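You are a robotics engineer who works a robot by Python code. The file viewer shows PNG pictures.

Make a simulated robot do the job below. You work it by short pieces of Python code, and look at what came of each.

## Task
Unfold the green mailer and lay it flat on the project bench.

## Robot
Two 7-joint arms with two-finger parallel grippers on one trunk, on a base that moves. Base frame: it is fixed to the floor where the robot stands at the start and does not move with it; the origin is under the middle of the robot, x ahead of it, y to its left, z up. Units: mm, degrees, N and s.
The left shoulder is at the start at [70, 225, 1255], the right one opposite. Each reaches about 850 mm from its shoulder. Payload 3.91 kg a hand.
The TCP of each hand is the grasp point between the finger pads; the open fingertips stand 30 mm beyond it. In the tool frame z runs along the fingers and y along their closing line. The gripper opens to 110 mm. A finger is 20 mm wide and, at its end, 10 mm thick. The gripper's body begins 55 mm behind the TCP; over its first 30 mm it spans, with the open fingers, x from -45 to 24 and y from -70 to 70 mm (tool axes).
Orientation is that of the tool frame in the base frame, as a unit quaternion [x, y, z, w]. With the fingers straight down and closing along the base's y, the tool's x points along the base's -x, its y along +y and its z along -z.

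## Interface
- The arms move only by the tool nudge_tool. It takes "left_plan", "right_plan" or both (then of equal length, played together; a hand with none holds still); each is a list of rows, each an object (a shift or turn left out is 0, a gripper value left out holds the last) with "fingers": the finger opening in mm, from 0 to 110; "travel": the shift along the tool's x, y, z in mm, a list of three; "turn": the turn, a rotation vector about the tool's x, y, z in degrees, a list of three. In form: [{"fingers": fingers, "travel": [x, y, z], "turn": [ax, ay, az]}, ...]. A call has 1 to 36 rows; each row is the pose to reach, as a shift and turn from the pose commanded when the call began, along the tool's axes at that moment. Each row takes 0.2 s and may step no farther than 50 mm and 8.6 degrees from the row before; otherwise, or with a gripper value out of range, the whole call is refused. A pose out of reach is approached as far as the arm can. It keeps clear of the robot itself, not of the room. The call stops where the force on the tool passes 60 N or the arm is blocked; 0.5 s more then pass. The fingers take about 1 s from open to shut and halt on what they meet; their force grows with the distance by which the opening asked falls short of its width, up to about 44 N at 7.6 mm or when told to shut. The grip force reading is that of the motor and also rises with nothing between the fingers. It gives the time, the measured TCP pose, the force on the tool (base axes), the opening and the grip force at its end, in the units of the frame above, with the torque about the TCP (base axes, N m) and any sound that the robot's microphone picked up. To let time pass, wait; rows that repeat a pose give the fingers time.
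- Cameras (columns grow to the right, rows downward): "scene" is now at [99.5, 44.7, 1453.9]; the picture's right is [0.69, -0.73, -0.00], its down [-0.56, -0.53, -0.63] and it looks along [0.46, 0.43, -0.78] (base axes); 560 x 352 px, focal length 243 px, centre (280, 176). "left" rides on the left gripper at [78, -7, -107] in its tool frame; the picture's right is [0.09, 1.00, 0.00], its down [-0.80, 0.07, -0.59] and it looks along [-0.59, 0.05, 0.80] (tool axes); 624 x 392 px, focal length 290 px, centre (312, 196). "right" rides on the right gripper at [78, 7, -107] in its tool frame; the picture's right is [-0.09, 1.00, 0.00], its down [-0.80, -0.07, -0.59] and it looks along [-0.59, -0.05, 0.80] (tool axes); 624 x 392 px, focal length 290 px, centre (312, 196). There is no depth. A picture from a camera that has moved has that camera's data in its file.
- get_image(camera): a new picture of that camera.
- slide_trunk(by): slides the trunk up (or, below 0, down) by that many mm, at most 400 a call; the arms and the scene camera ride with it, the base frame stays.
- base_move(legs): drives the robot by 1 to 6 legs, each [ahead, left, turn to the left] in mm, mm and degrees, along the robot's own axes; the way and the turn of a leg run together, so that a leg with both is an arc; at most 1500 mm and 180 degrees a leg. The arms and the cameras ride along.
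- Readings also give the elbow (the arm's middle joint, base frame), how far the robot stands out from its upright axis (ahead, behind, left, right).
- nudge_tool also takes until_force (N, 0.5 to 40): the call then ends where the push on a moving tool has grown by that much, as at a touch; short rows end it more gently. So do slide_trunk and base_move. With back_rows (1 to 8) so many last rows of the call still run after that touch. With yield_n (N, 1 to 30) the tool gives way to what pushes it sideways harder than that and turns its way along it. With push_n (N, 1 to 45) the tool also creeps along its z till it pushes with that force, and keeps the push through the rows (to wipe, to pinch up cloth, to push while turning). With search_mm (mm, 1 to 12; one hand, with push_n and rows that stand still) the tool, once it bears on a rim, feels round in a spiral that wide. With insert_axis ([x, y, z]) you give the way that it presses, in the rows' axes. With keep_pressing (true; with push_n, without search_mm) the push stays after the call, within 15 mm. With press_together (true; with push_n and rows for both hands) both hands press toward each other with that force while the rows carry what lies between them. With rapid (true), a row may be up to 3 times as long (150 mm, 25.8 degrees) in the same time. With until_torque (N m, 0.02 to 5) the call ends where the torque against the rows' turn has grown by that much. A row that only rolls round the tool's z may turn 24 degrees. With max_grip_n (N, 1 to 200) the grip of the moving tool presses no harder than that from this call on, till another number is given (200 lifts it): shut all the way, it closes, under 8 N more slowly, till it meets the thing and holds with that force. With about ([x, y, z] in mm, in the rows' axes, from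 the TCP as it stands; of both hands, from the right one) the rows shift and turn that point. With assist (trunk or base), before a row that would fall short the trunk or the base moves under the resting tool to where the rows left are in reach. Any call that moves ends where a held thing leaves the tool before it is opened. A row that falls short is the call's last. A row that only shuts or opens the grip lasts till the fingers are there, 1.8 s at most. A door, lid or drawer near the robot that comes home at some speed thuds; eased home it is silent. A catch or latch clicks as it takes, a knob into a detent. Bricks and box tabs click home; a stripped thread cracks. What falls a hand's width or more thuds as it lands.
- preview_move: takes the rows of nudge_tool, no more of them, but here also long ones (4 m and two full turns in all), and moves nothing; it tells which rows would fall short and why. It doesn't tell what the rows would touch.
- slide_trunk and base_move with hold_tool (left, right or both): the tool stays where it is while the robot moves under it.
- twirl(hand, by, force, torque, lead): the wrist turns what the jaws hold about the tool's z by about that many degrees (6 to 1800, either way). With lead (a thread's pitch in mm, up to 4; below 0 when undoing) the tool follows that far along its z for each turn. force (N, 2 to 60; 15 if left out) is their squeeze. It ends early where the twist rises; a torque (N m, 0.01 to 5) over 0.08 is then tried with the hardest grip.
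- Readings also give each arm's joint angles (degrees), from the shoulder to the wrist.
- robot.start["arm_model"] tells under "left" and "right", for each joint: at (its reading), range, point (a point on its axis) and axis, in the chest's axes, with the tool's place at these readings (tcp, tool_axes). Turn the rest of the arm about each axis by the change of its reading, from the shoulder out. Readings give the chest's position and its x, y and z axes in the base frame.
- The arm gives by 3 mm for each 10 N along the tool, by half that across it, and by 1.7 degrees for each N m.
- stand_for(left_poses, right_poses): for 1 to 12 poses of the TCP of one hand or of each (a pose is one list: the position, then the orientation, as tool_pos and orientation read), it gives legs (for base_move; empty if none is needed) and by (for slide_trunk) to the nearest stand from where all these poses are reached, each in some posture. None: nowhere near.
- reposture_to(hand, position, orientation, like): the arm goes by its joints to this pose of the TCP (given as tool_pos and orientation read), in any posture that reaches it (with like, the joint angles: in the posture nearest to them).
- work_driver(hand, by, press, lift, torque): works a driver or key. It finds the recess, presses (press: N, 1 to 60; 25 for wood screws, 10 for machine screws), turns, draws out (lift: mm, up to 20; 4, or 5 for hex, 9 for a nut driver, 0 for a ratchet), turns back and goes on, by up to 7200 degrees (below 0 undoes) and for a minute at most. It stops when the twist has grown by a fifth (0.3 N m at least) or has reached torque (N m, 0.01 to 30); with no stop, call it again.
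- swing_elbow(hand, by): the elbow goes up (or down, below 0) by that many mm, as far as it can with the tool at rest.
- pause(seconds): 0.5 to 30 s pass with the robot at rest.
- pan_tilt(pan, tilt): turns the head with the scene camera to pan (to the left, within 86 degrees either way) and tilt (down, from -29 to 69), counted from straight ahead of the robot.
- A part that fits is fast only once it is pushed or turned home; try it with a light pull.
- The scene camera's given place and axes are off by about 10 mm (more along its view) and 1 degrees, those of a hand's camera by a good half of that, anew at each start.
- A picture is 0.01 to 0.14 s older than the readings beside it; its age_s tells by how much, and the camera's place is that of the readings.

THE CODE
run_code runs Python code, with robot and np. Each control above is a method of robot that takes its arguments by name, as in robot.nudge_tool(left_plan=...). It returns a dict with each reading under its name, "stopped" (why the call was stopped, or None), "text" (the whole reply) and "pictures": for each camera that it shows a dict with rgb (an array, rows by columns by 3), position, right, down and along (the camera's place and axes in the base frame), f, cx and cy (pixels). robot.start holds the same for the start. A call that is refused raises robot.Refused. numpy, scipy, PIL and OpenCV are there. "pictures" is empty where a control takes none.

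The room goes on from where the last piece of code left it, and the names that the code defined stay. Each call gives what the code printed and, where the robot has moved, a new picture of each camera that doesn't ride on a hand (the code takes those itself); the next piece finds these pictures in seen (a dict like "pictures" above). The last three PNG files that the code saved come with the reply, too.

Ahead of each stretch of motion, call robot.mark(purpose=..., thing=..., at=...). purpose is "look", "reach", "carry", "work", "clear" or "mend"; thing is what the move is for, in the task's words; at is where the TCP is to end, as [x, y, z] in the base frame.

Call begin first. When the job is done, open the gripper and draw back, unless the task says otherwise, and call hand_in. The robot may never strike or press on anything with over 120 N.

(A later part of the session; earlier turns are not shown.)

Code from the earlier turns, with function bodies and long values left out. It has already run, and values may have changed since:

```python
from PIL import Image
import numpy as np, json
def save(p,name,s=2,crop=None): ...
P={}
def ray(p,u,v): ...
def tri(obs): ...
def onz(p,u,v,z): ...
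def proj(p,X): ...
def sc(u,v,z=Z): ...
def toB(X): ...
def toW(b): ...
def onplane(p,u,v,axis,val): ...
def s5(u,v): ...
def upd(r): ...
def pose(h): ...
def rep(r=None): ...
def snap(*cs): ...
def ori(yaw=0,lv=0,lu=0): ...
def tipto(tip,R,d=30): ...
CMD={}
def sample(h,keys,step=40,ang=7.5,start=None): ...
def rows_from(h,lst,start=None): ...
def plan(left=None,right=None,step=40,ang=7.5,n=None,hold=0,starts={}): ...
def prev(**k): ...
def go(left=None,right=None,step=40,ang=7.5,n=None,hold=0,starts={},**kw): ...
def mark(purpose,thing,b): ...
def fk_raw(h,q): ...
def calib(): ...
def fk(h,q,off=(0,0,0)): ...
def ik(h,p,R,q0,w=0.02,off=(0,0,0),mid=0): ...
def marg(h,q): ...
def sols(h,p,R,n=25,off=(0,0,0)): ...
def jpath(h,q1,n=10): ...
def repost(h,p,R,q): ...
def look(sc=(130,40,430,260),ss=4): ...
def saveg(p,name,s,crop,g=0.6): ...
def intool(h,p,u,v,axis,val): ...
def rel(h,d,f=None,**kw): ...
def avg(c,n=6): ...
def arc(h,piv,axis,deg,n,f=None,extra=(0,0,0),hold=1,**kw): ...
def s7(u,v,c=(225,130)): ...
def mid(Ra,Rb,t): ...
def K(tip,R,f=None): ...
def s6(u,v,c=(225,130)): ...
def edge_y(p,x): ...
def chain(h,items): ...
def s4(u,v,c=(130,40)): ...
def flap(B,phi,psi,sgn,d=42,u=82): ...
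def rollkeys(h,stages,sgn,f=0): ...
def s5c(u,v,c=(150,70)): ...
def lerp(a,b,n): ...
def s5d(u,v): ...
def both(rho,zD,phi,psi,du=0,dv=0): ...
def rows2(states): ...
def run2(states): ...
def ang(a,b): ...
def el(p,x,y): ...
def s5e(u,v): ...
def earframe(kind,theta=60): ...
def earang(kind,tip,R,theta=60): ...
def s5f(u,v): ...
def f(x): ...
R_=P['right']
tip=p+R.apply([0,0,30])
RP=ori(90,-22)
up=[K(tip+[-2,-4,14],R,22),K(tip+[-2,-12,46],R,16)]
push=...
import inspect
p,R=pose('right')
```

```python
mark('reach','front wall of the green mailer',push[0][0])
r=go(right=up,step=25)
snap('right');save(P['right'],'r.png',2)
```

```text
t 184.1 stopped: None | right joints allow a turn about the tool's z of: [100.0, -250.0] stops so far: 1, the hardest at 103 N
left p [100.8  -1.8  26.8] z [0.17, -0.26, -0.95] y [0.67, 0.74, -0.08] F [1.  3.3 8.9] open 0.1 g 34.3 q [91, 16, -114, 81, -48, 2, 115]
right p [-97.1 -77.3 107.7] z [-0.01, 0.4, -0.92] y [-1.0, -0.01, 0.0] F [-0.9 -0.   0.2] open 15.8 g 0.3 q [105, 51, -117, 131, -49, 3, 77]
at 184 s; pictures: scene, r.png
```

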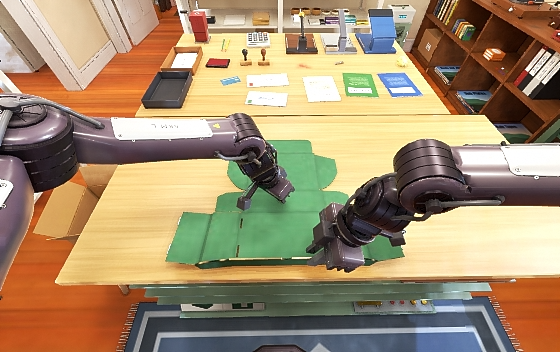

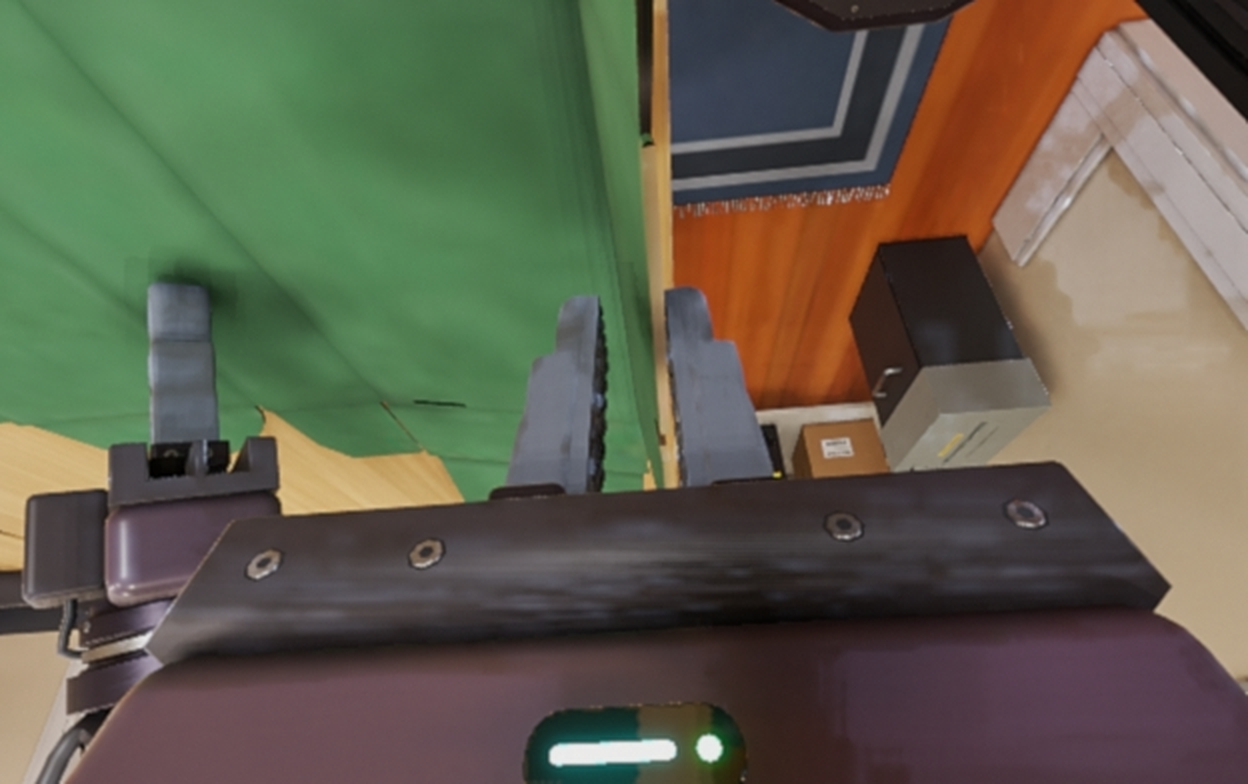

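```python
p=P['right']
for nm,(x,y),z in [('top',(652,200),70),('top',(657,330),70),('top',(664,440),70),('top ear',(645,60),70),('bench',(670,100),-6),('bench',(672,250),-6),('crease',(598,200),-3.3),('crease',(615,320),-3.3)]:
    print(nm,onplane(p,x/2,y/2,2,z).round(1))
save(p,'r.png',5,(270,0,400,250))
```

```text
top [-105.7 -100.5   70. ]
top [-105.6  -50.1   70. ]
top [-106.7   28.6   70. ]
top ear [-105.4 -132.7   70. ]
bench [-115.7  -73.7   -6. ]
bench [-116.3   -3.2   -6. ]
crease [-87.5 -36.7  -3.3]
crease [-87.4  40.4  -3.3]
at 184 s; pictures: r.png
```

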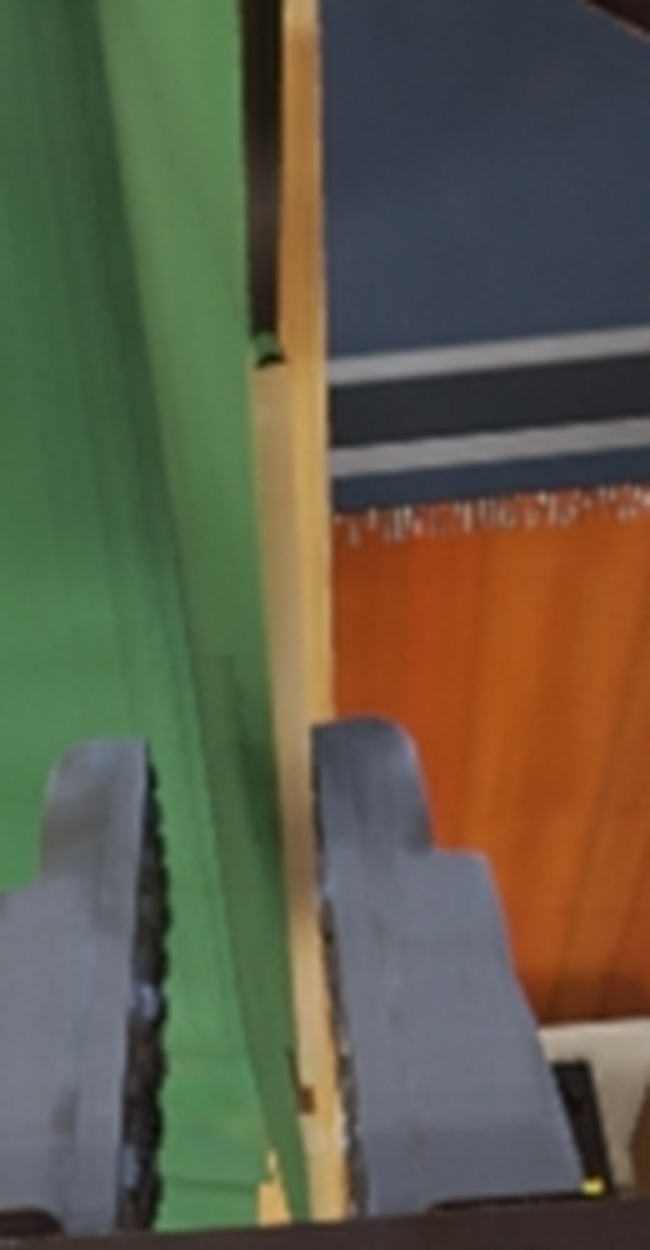

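```python
RP=ori(90,-22)
push=[K((-80,-67,76),RP,0),K((-82,-66,58),RP,0),K((-108,-66,50),RP,0),K((-125,-66,37),RP,0),K((-139,-66,20),RP,0),K((-148,-66,0),RP,0),K((-152,-66,-11),RP,0)]
mark('work','front wall of the green mailer',push[-1][0])
r=go(right=push,step=12)
snap('right','left','scene');save(P['right'],'r.png',2);save(P['left'],'l.png',2);save(P['scene'],'s.png',4,(130,120,430,320))
```

```text
t 187.0 stopped: None | right joints allow a turn about the tool's z of: [100.0, -250.0] stops so far: 1, the hardest at 103 N
left p [101.   -1.9  27. ] z [0.17, -0.27, -0.95] y [0.67, 0.74, -0.09] F [-4.3  2.1 13.3] open 0.1 g 34.2 q [91, 16, -114, 81, -48, 2, 115]
right p [-144.   -77.2   20.5] z [0.03, 0.38, -0.92] y [-1.0, 0.01, -0.03] F [ 7.8 -0.4 13. ] open 0.1 g 1.5 q [93, 48, -126, 132, -39, -15, 71]
at 187 s; pictures: scene, r.png, l.png, s.png
```

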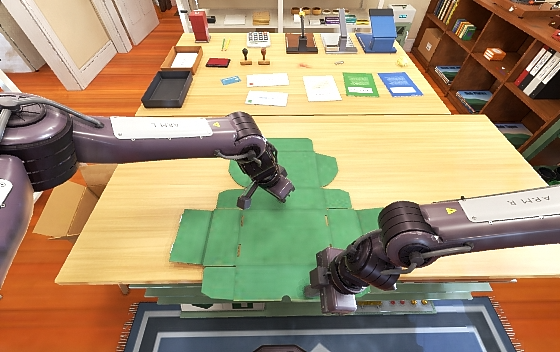

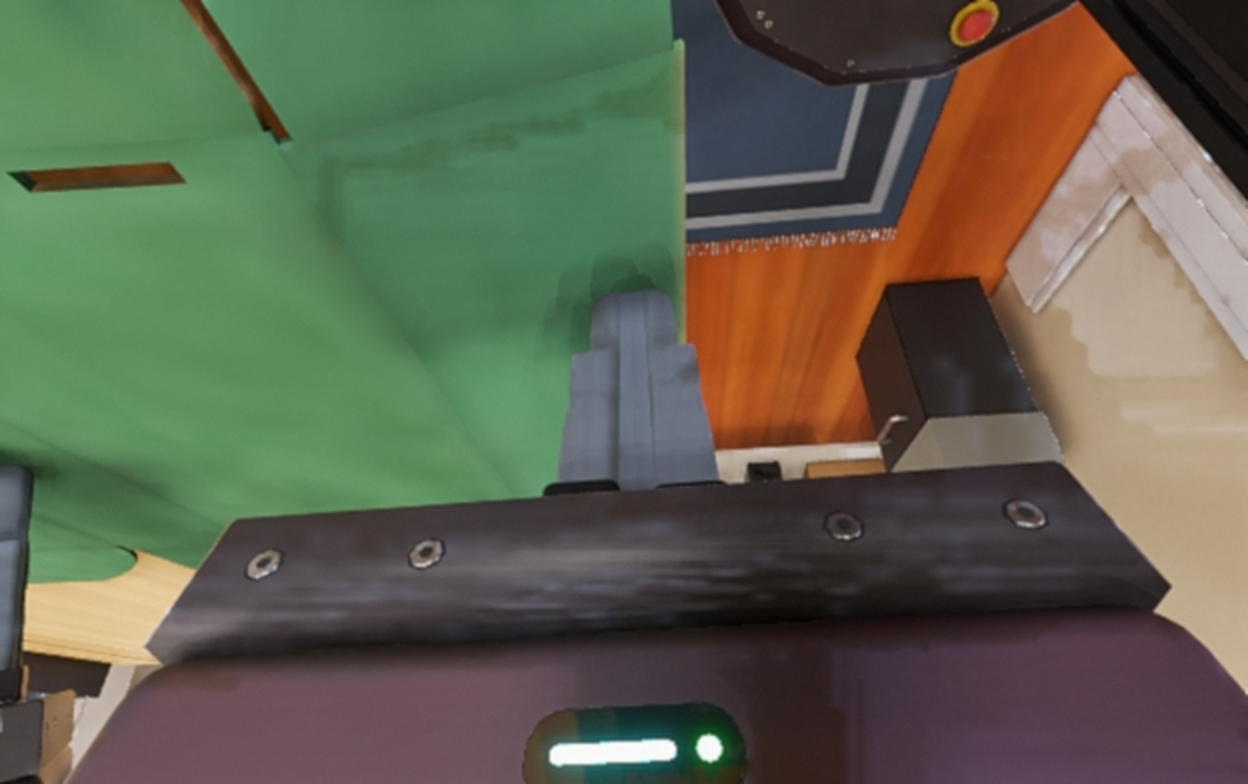

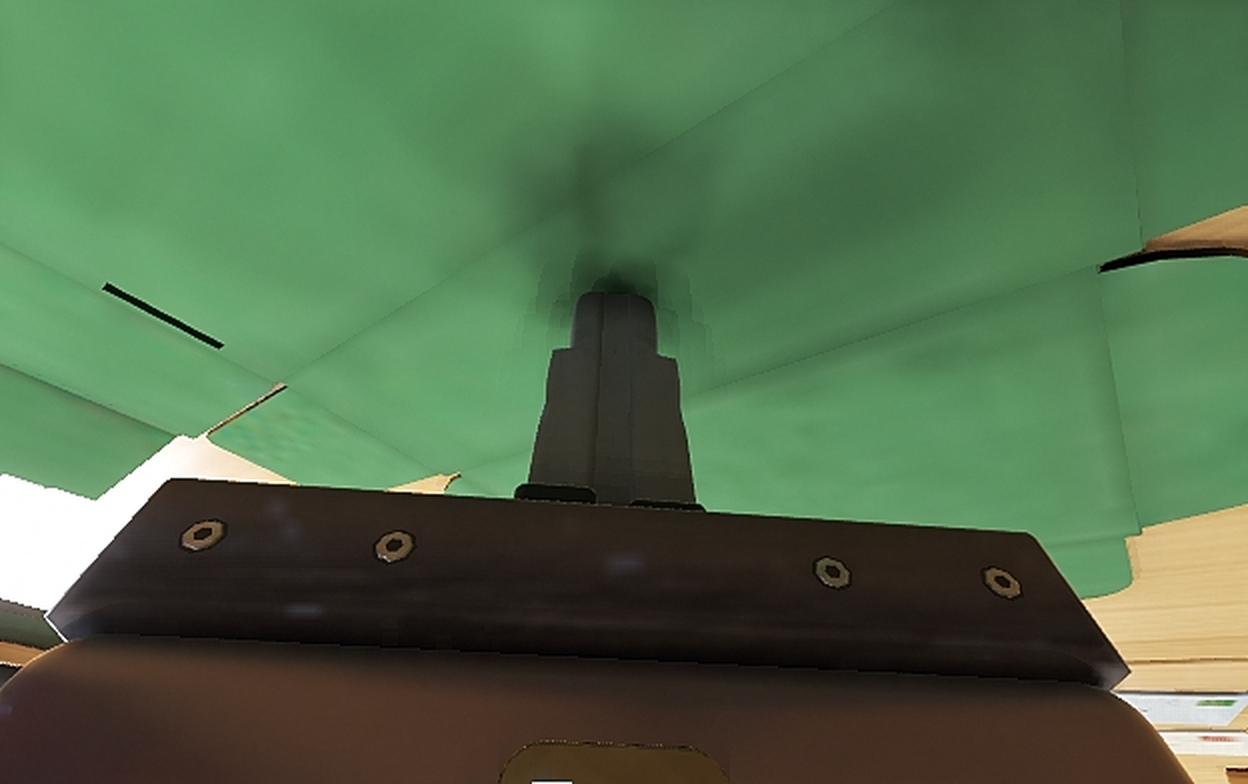

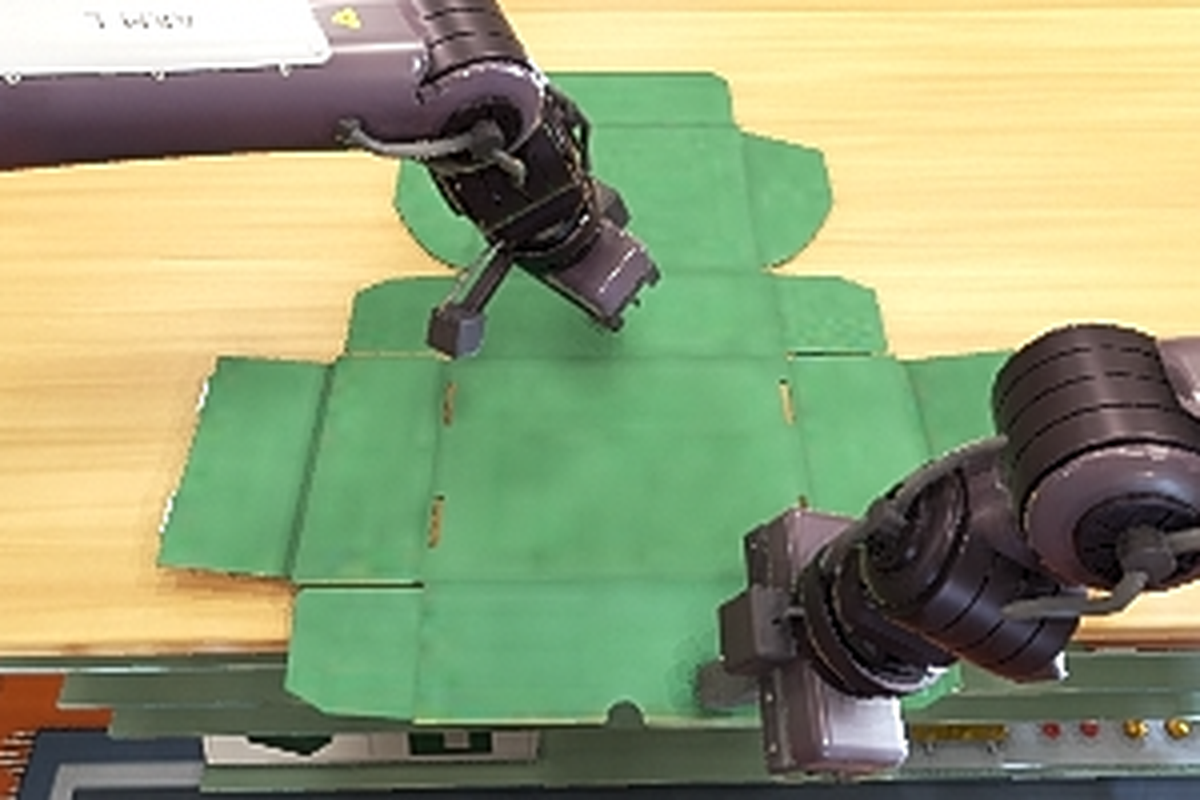

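```python
p=avg('right',4) if False else P['right']
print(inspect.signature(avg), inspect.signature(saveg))
print('cam',toB(p['position']).round(1))
save(p,'r.png',4,(0,0,360,130))
im=p['rgb'].astype(float)
import cv2
g=im[...,1]
hp=g-cv2.GaussianBlur(g,(0,0),6)
Image.fromarray(np.clip(128+hp*18,0,255).astype(np.uint8)).crop((0,0,360,260)).resize((1440,1040),Image.LANCZOS).save('h.png')
```

```text
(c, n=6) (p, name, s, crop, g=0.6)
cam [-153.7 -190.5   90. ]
at 187 s; pictures: r.png, h.png
```

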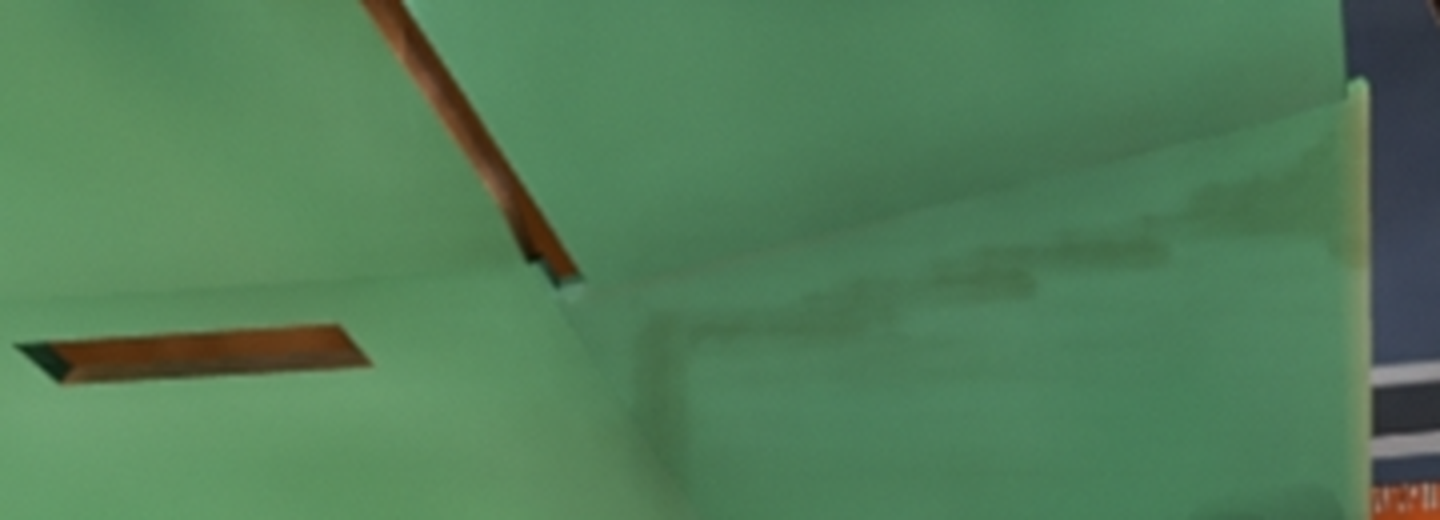

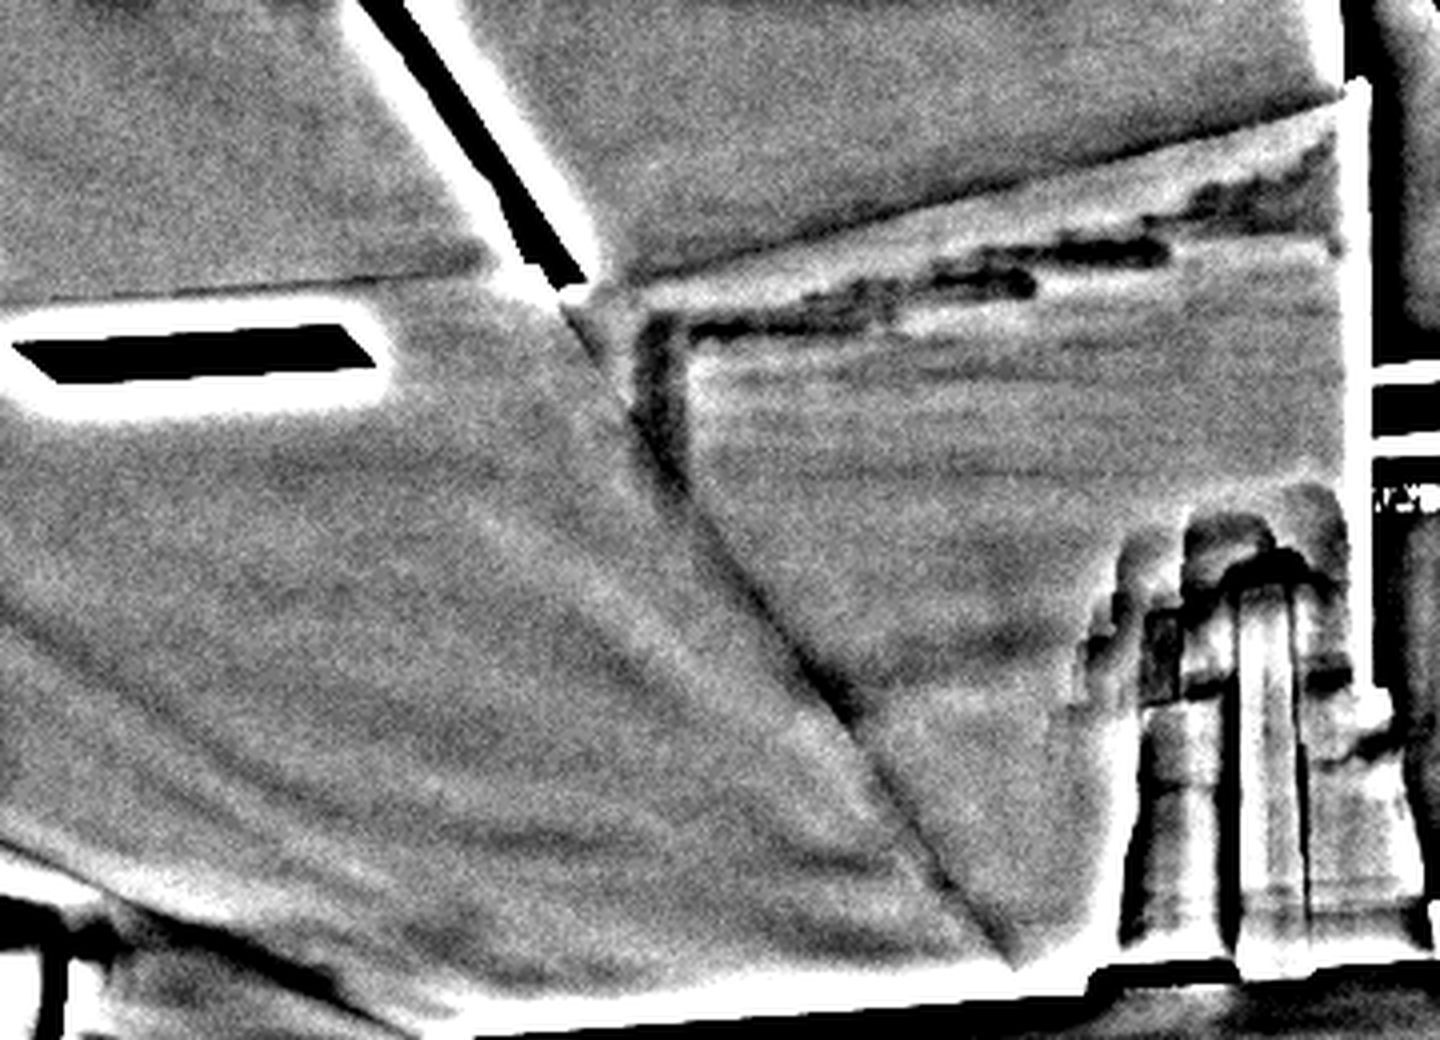

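```python
for vv in (-108,-112,-116):
    a=[onplane(p,x/4,y/4,1,vv) for x,y in [(60,299),(470,268),(620,283),(1340,100)]]
    print(vv,[q.round(1).tolist() for q in a])
    s1=np.degrees(np.arctan2(a[1][2]-a[0][2],a[0][0]-a[1][0])); s2=np.degrees(np.arctan2(a[3][2]-a[2][2],a[2][0]-a[3][0]))
    print('floor slope',s1,'wall slope',s2,'crease',s2-s1)
for z in (3,6):
    print(z,[onplane(p,x/4,y/4,2,z).round(1).tolist() for x,y in [(562,305),(1015,965)]])
```

```text
-108 [[4.7, -108.0, -42.0], [-51.0, -108.0, -40.9], [-72.0, -108.0, -35.2], [-160.3, -108.0, -60.2]]
floor slope 1.1263041890280625 wall slope -15.855183878008209 crease -16.98148806703627
-112 [[-3.0, -112.0, -35.6], [-56.0, -112.0, -34.5], [-76.0, -112.0, -29.1], [-160.0, -112.0, -53.0]]
floor slope 1.1263041890280496 wall slope -15.8551838780082 crease -16.98148806703625
-116 [[-10.7, -116.0, -29.2], [-61.0, -116.0, -28.2], [-80.0, -116.0, -23.0], [-159.7, -116.0, -45.7]]
floor slope 1.126304189028068 wall slope -15.855183878008202 crease -16.98148806703627
3 [[-90.9, -131.6, 3.0], [-91.5, 17.4, 3.0]]
6 [[-93.1, -133.6, 6.0], [-93.6, 10.2, 6.0]]
at 187 s; pictures: none, as the robot has not moved
```

```python
r=rel('right',(0,0,-4.5),n=3)
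snap('right');p=P['right']
def hpimg(p,crop,s,name,k=18):
    g=p['rgb'].astype(float)[...,1];hp=g-cv2.GaussianBlur(g,(0,0),6)
    im=Image.fromarray(np.clip(128+hp*k,0,255).astype(np.uint8)).crop(crop);im.resize((im.width*s,im.height*s),Image.LANCZOS).save(name)
hpimg(p,(0,0,360,260),4,'h.png');save(p,'r.png',2)
```

```text
t 187.7 stopped: stopped in row 2 (right hand): the held thing left the tool; the commanded pose is now the measured one | right joints allow a turn about the tool's z of: [100.0, -250.0] stops so far: 1, the hardest at 103 N stopped in row 2 (right hand): the held thing left the tool; the commanded pose is now the measured one
left p [100.4  -2.   28.1] z [0.17, -0.26, -0.95] y [0.67, 0.74, -0.09] F [ 1.1 -0.3  1.1] open 0.1 g 34.0 q [91, 16, -114, 81, -48, 2, 115]
right p [-148.4  -78.    20.7] z [0.01, 0.38, -0.92] y [-1.0, -0.0, -0.01] F [-1.1  0.6  2.4] open 0.1 g 34.3 q [93, 48, -126, 132, -39, -15, 71]
at 188 s; pictures: scene, h.png, r.png
```

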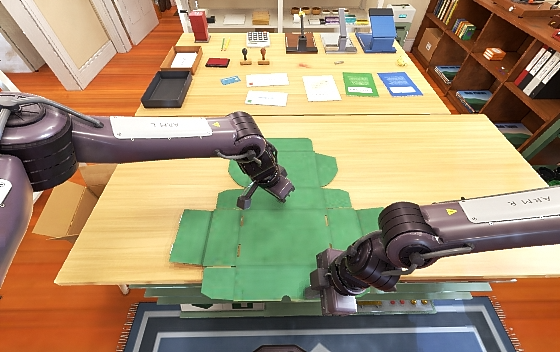

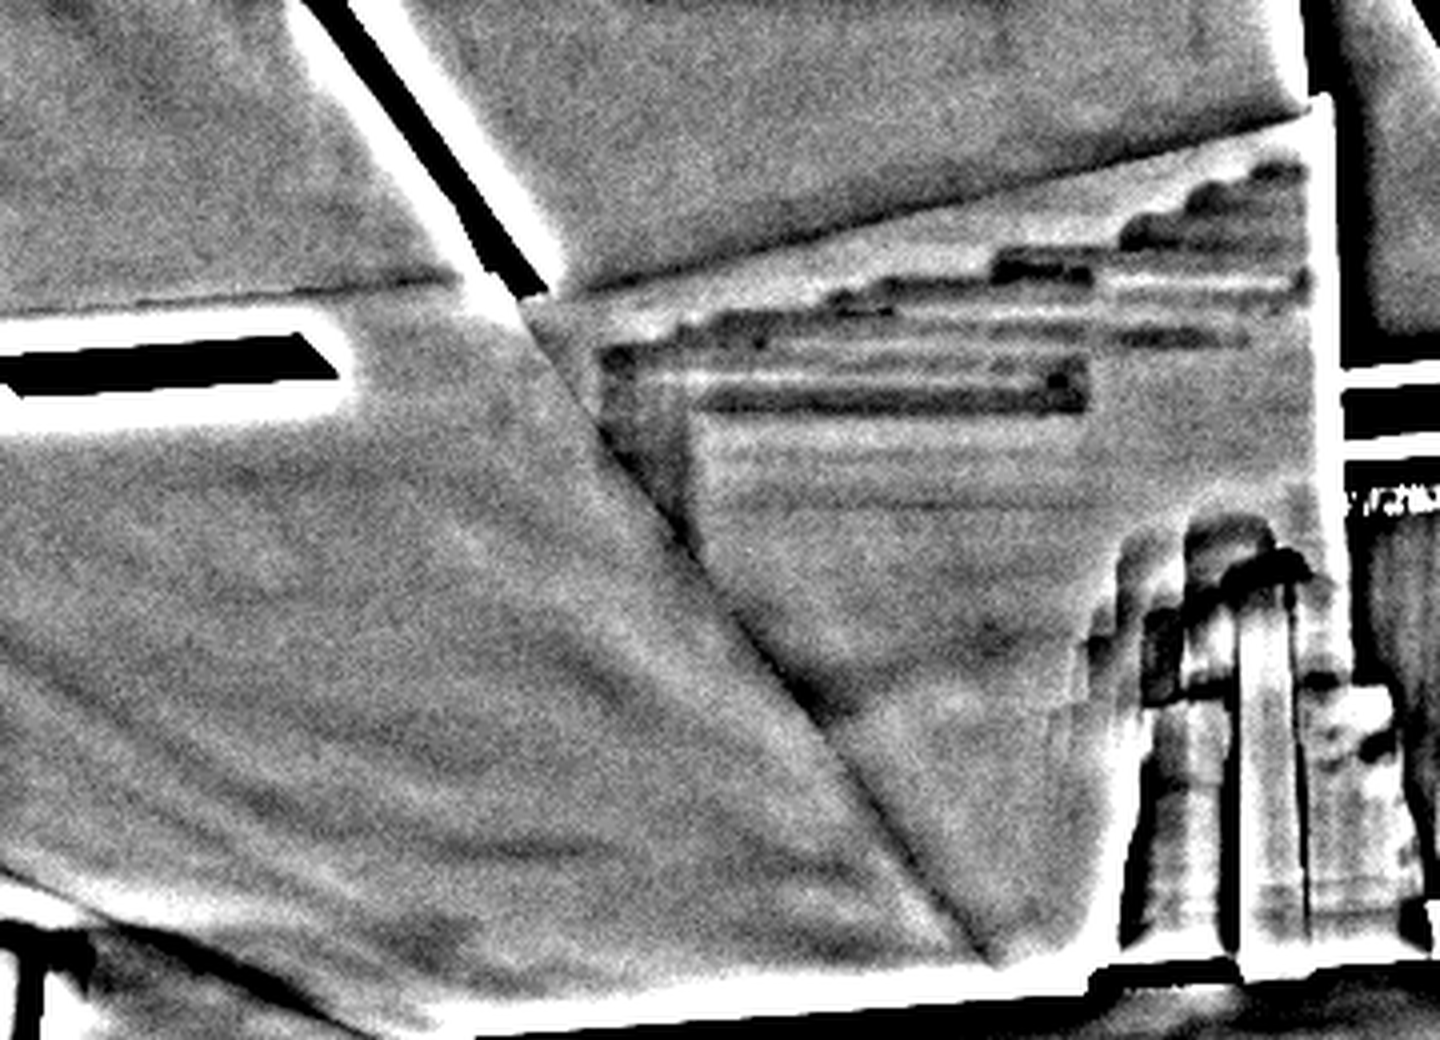

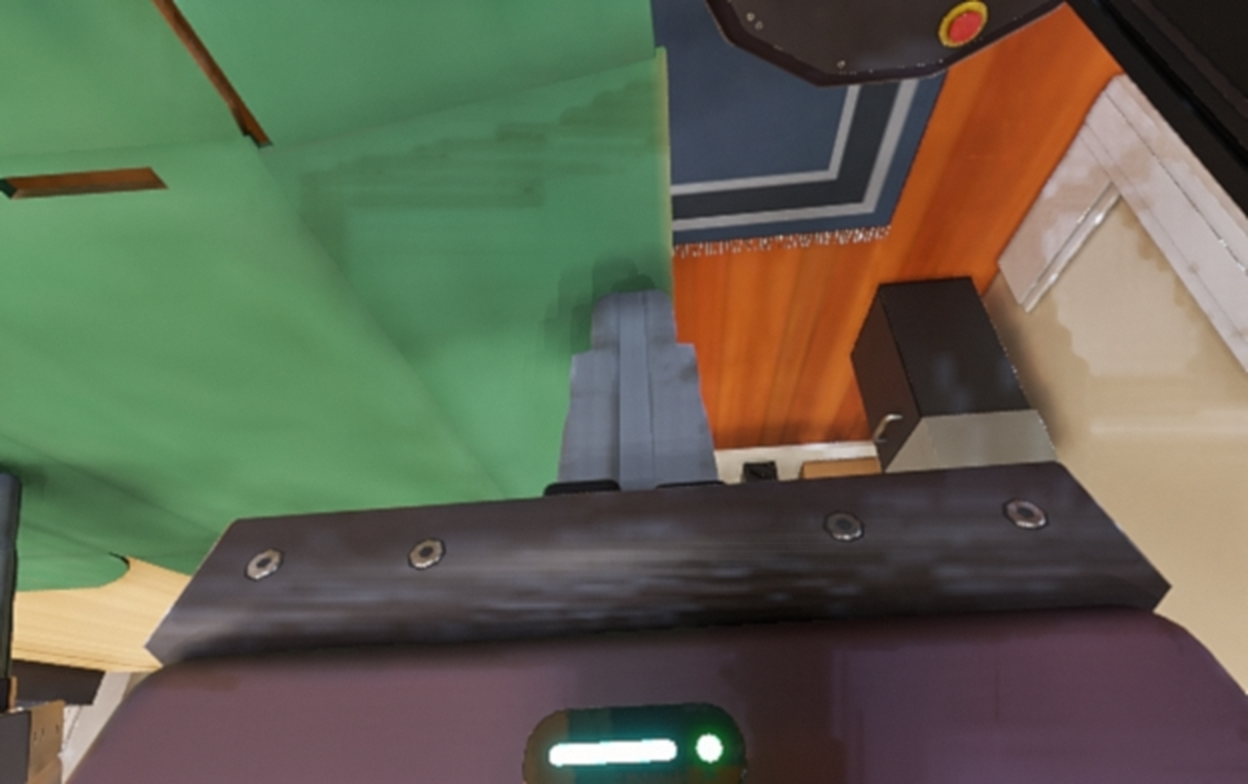

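```python
def slopes(p,pts,vv=-133):
    a=[onplane(p,x/4,y/4,1,vv) for x,y in pts]
    print([q.round(1).tolist() for q in a])
    s1=np.degrees(np.arctan2(a[1][2]-a[0][2],a[0][0]-a[1][0])); s2=np.degrees(np.arctan2(a[3][2]-a[2][2],a[2][0]-a[3][0]))
    print('floor slope %.1f wall slope %.1f crease %.1f'%(s1,s2,s2-s1))
slopes(p,[(30,313),(440,279),(590,293),(1300,115)])
print(r['text'])
```

```text
[[-45.5, -133.0, -0.2], [-83.6, -133.0, 0.3], [-98.1, -133.0, 4.2], [-158.0, -133.0, -12.1]]
floor slope 0.8 wall slope -15.1 crease -15.9
clock: 187.7
left_tool_pos: [595.8, 262.8, 895.1]
left_orientation: [0.212, 0.964, -0.075, 0.14]
left_force: [1.2, 0.0, 1.1]
left_moment: [0.01, 0.01, -0.02]
left_opening: 0.1
left_grasp_force: 34.0
left_joint angles: [91.4, 16.3, -114.3, 81.4, -48.4, 1.7, 115.3]
left_elbow: [335.1, 492.2, 1254.8]
right_tool_pos: [379.1, 118.9, 887.7]
right_orientation: [0.787, -0.585, -0.153, -0.122]
right_force: [-1.2, 0.3, 2.4]
right_moment: [0.01, 0.04, -0.01]
right_opening: 0.1
right_grasp_force: 34.3
right_joint angles: [93.0, 48.0, -125.8, 131.7, -39.4, -14.9, 71.2]
right_elbow: [466.4, -229.1, 1255.3]
right joints allow a turn about the tool's z of: [100.0, -250.0]
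trunk travel left (down, up): [-750.0, 190.0]
robot x, y, heading: [72.5, 106.1, 16.5]
stands out: [594.0, 265.0, 368.0, 514.0]
chest position: [75.7, 109.3, 1261.1]
chest axes: [[0.9577, 0.2878, -0.0039], [-0.2878, 0.9577, 0.0005], [0.0039, 0.0006, 1.0]]
head pan, tilt: [0.0, 50.0]
stops so far: 1, the hardest at 103 N
stopped in row 2 (right hand): the held thing left the tool; the commanded pose is now the measured one
at 188 s; pictures: none, as the robot has not moved
```

```python
pl,Rl=pose('left');pr,Rr=pose('right')
r=go(left=[(pl+[0,0,-3.5],Rl,0)],right=[(pr+[0.8,0,-5.5],Rr,0)],n=3)
snap('right');p=P['right']
hpimg(p,(0,0,360,260),4,'h.png');save(p,'r.png',2)
```

```text
t 188.6 stopped: None | left joints allow a turn about the tool's z of: [310.0, -80.0] right joints allow a turn about the tool's z of: [100.0, -250.0] stops so far: 1, the hardest at 103 N
left p [99.9 -2.  27.9] z [0.17, -0.26, -0.95] y [0.67, 0.74, -0.09] F [-1.3  1.1  6.5] open 0.1 g 34.2 q [91, 16, -114, 81, -48, 2, 115]
right p [-147.2  -78.5   18.6] z [0.01, 0.38, -0.92] y [-1.0, 0.0, -0.01] F [-0.6 -1.4  7.8] open 0.1 g 34.2 q [92, 48, -126, 131, -39, -15, 71]
at 189 s; pictures: scene, h.png, r.png
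```

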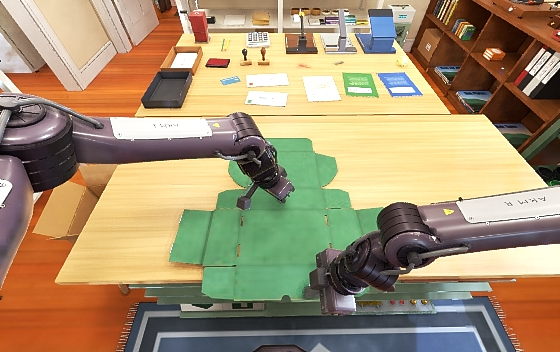

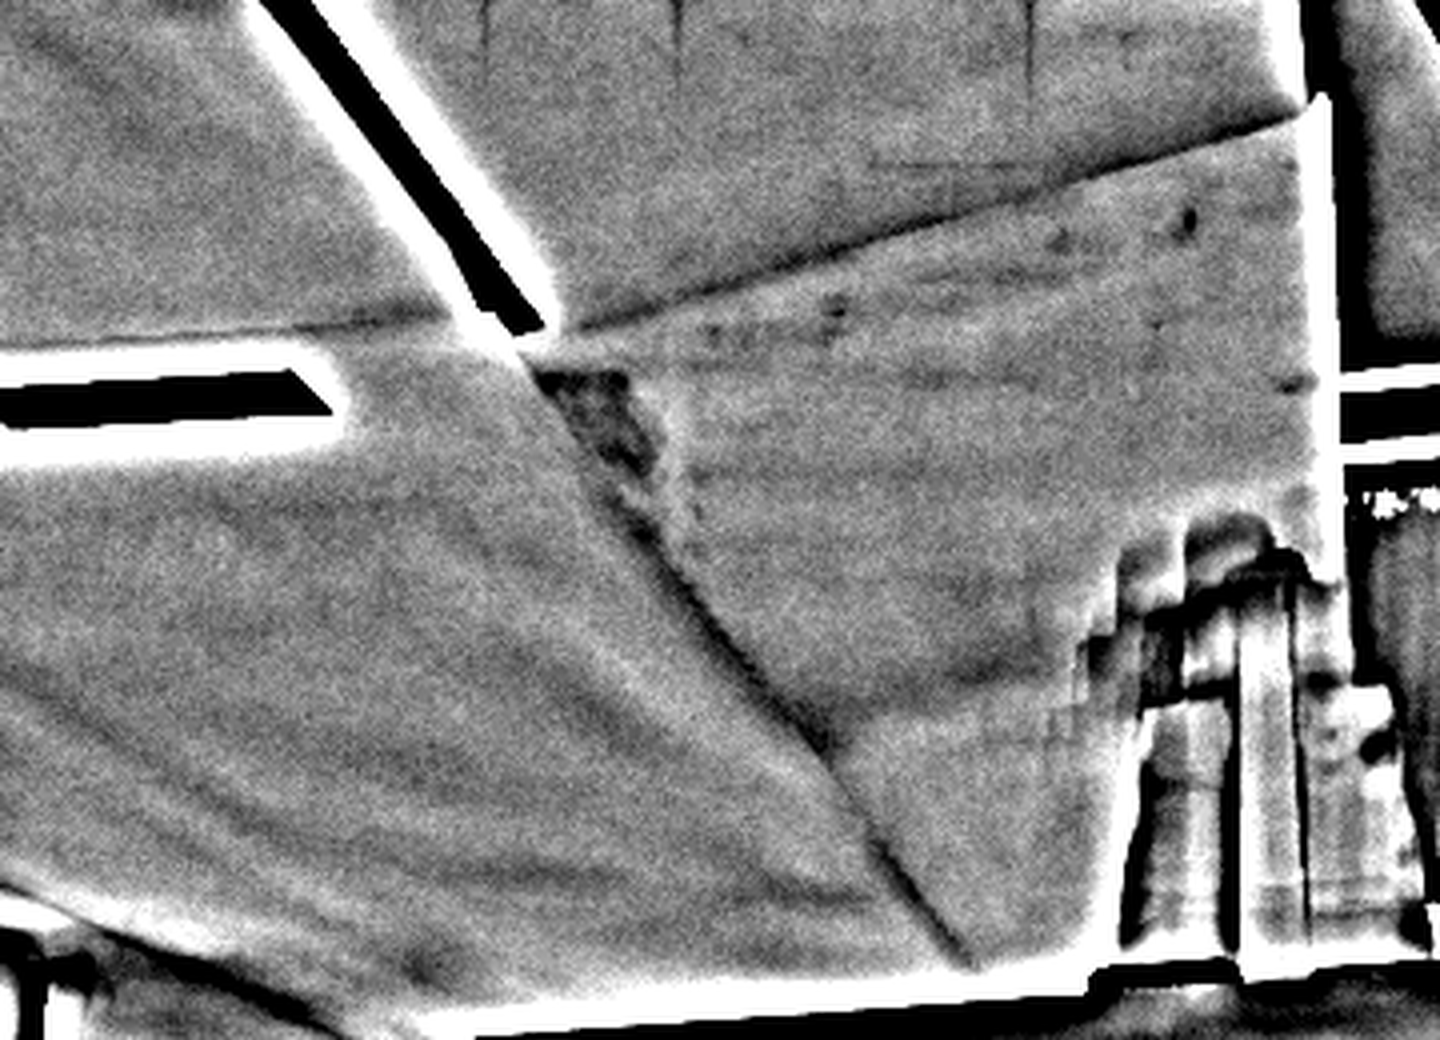

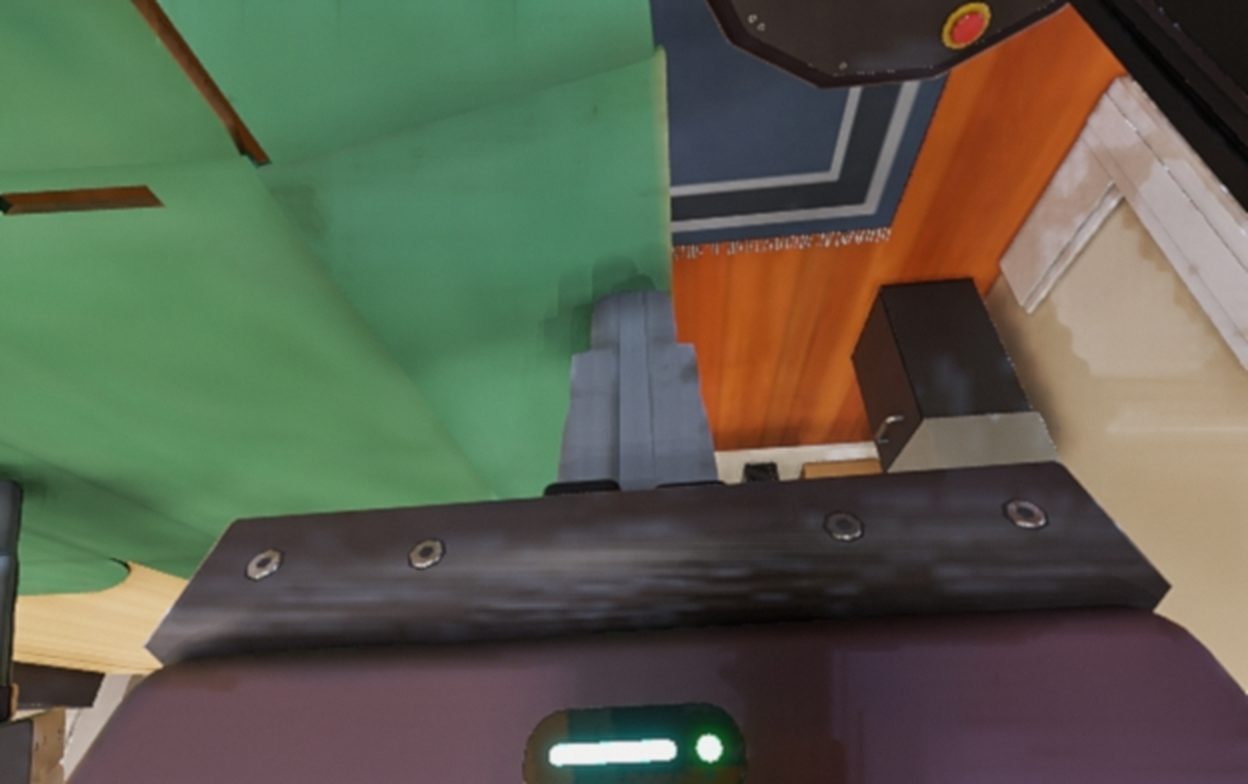

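```python
slopes(p,[(30,347),(430,314),(585,329),(1295,115)])
snap('left','scene');save(P['left'],'l.png',2);save(P['scene'],'s.png',4,(130,120,430,320))
```

```text
[[-46.1, -133.0, -0.6], [-82.5, -133.0, -0.2], [-97.2, -133.0, 3.6], [-156.2, -133.0, -17.4]]
floor slope 0.7 wall slope -19.6 crease -20.3
at 189 s; pictures: l.png, s.png
```

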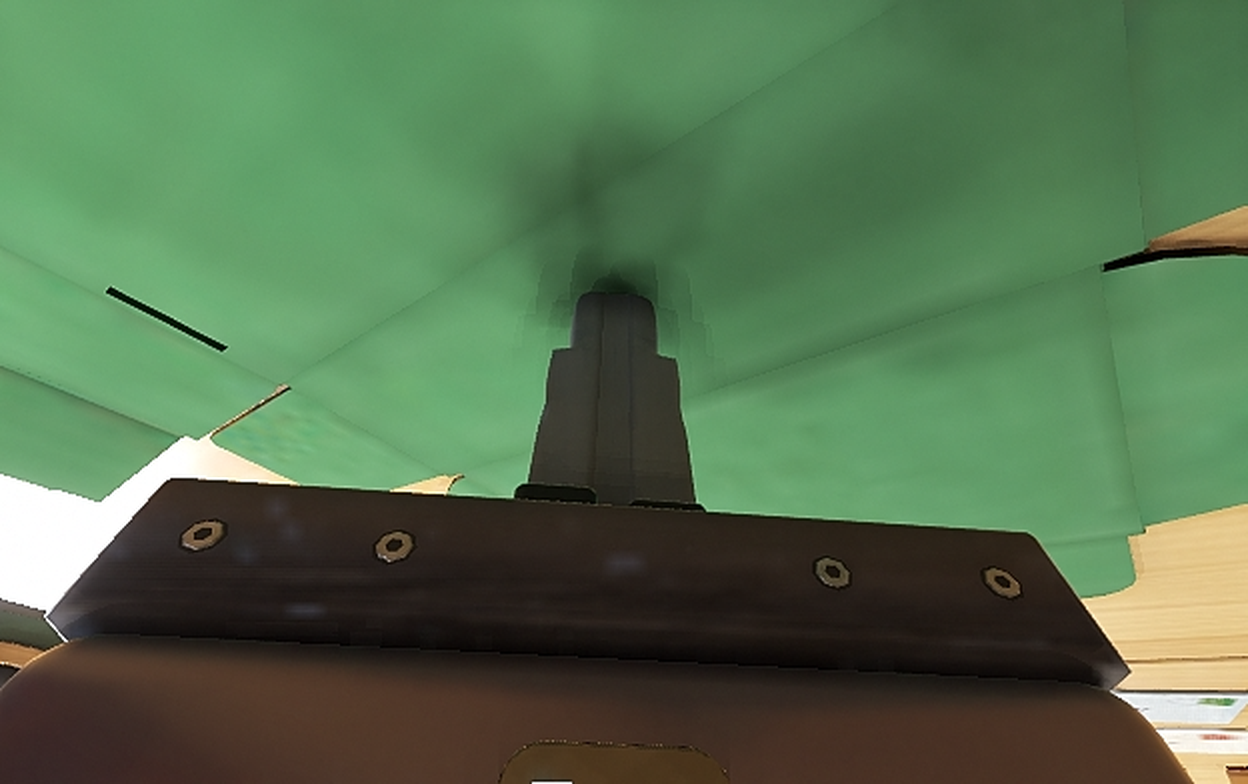

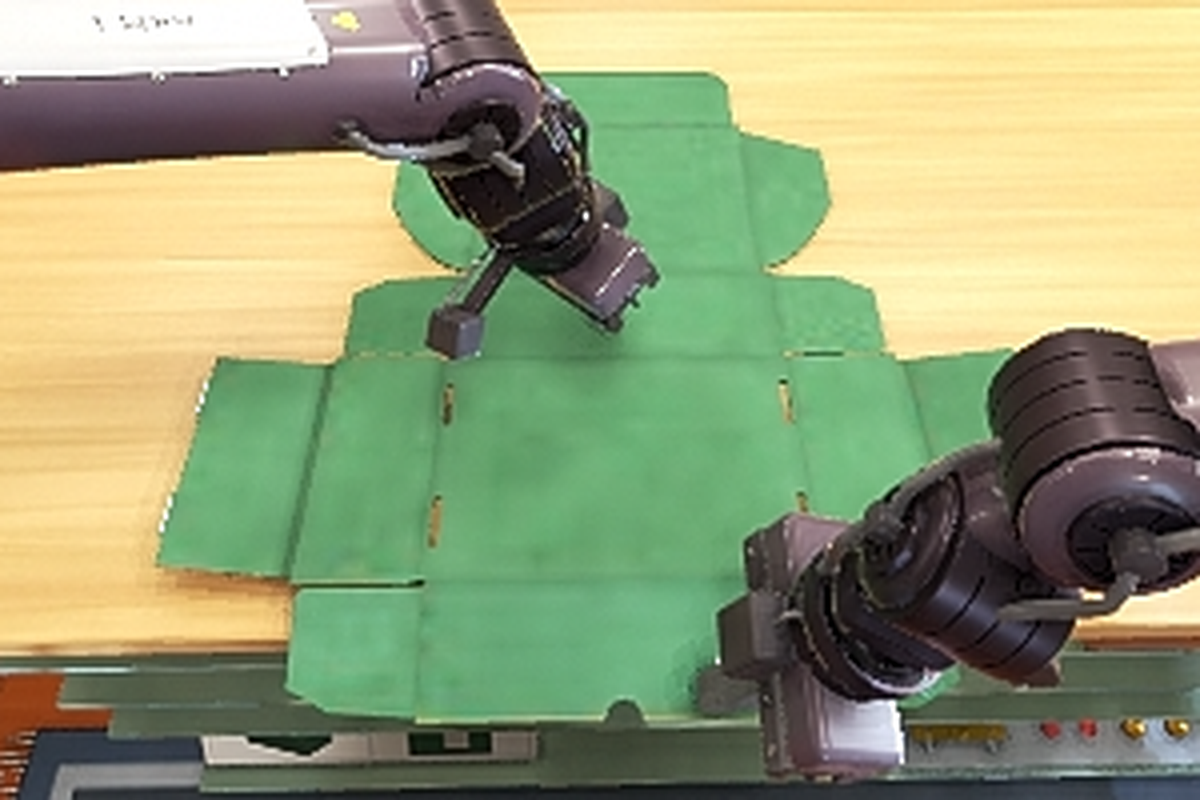

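```python
pl,Rl=pose('left');pr,Rr=pose('right')
r=go(left=[(pl+[0,0,-1.5],Rl,0)],right=[(pr+[1.0,0,-4.5],Rr,0)],n=2)
snap('right');p=P['right']
hpimg(p,(0,0,360,260),4,'h.png');save(p,'r.png',2)
```

```text
t 189.3 stopped: None | left joints allow a turn about the tool's z of: [310.0, -90.0] right joints allow a turn about the tool's z of: [100.0, -250.0] stops so far: 1, the hardest at 103 N
left p [97.9 -2.4 28.2] z [0.17, -0.26, -0.95] y [0.67, 0.74, -0.09] F [-4.4  1.6  9. ] open 0.1 g 33.9 q [91, 16, -114, 81, -48, 2, 115]
right p [-146.4  -78.1   15.1] z [0.02, 0.38, -0.92] y [-1.0, 0.01, -0.02] F [-1.6 -2.9 11.5] open 0.1 g 34.6 q [92, 48, -126, 130, -38, -15, 70]
at 189 s; pictures: scene, h.png, r.png
```

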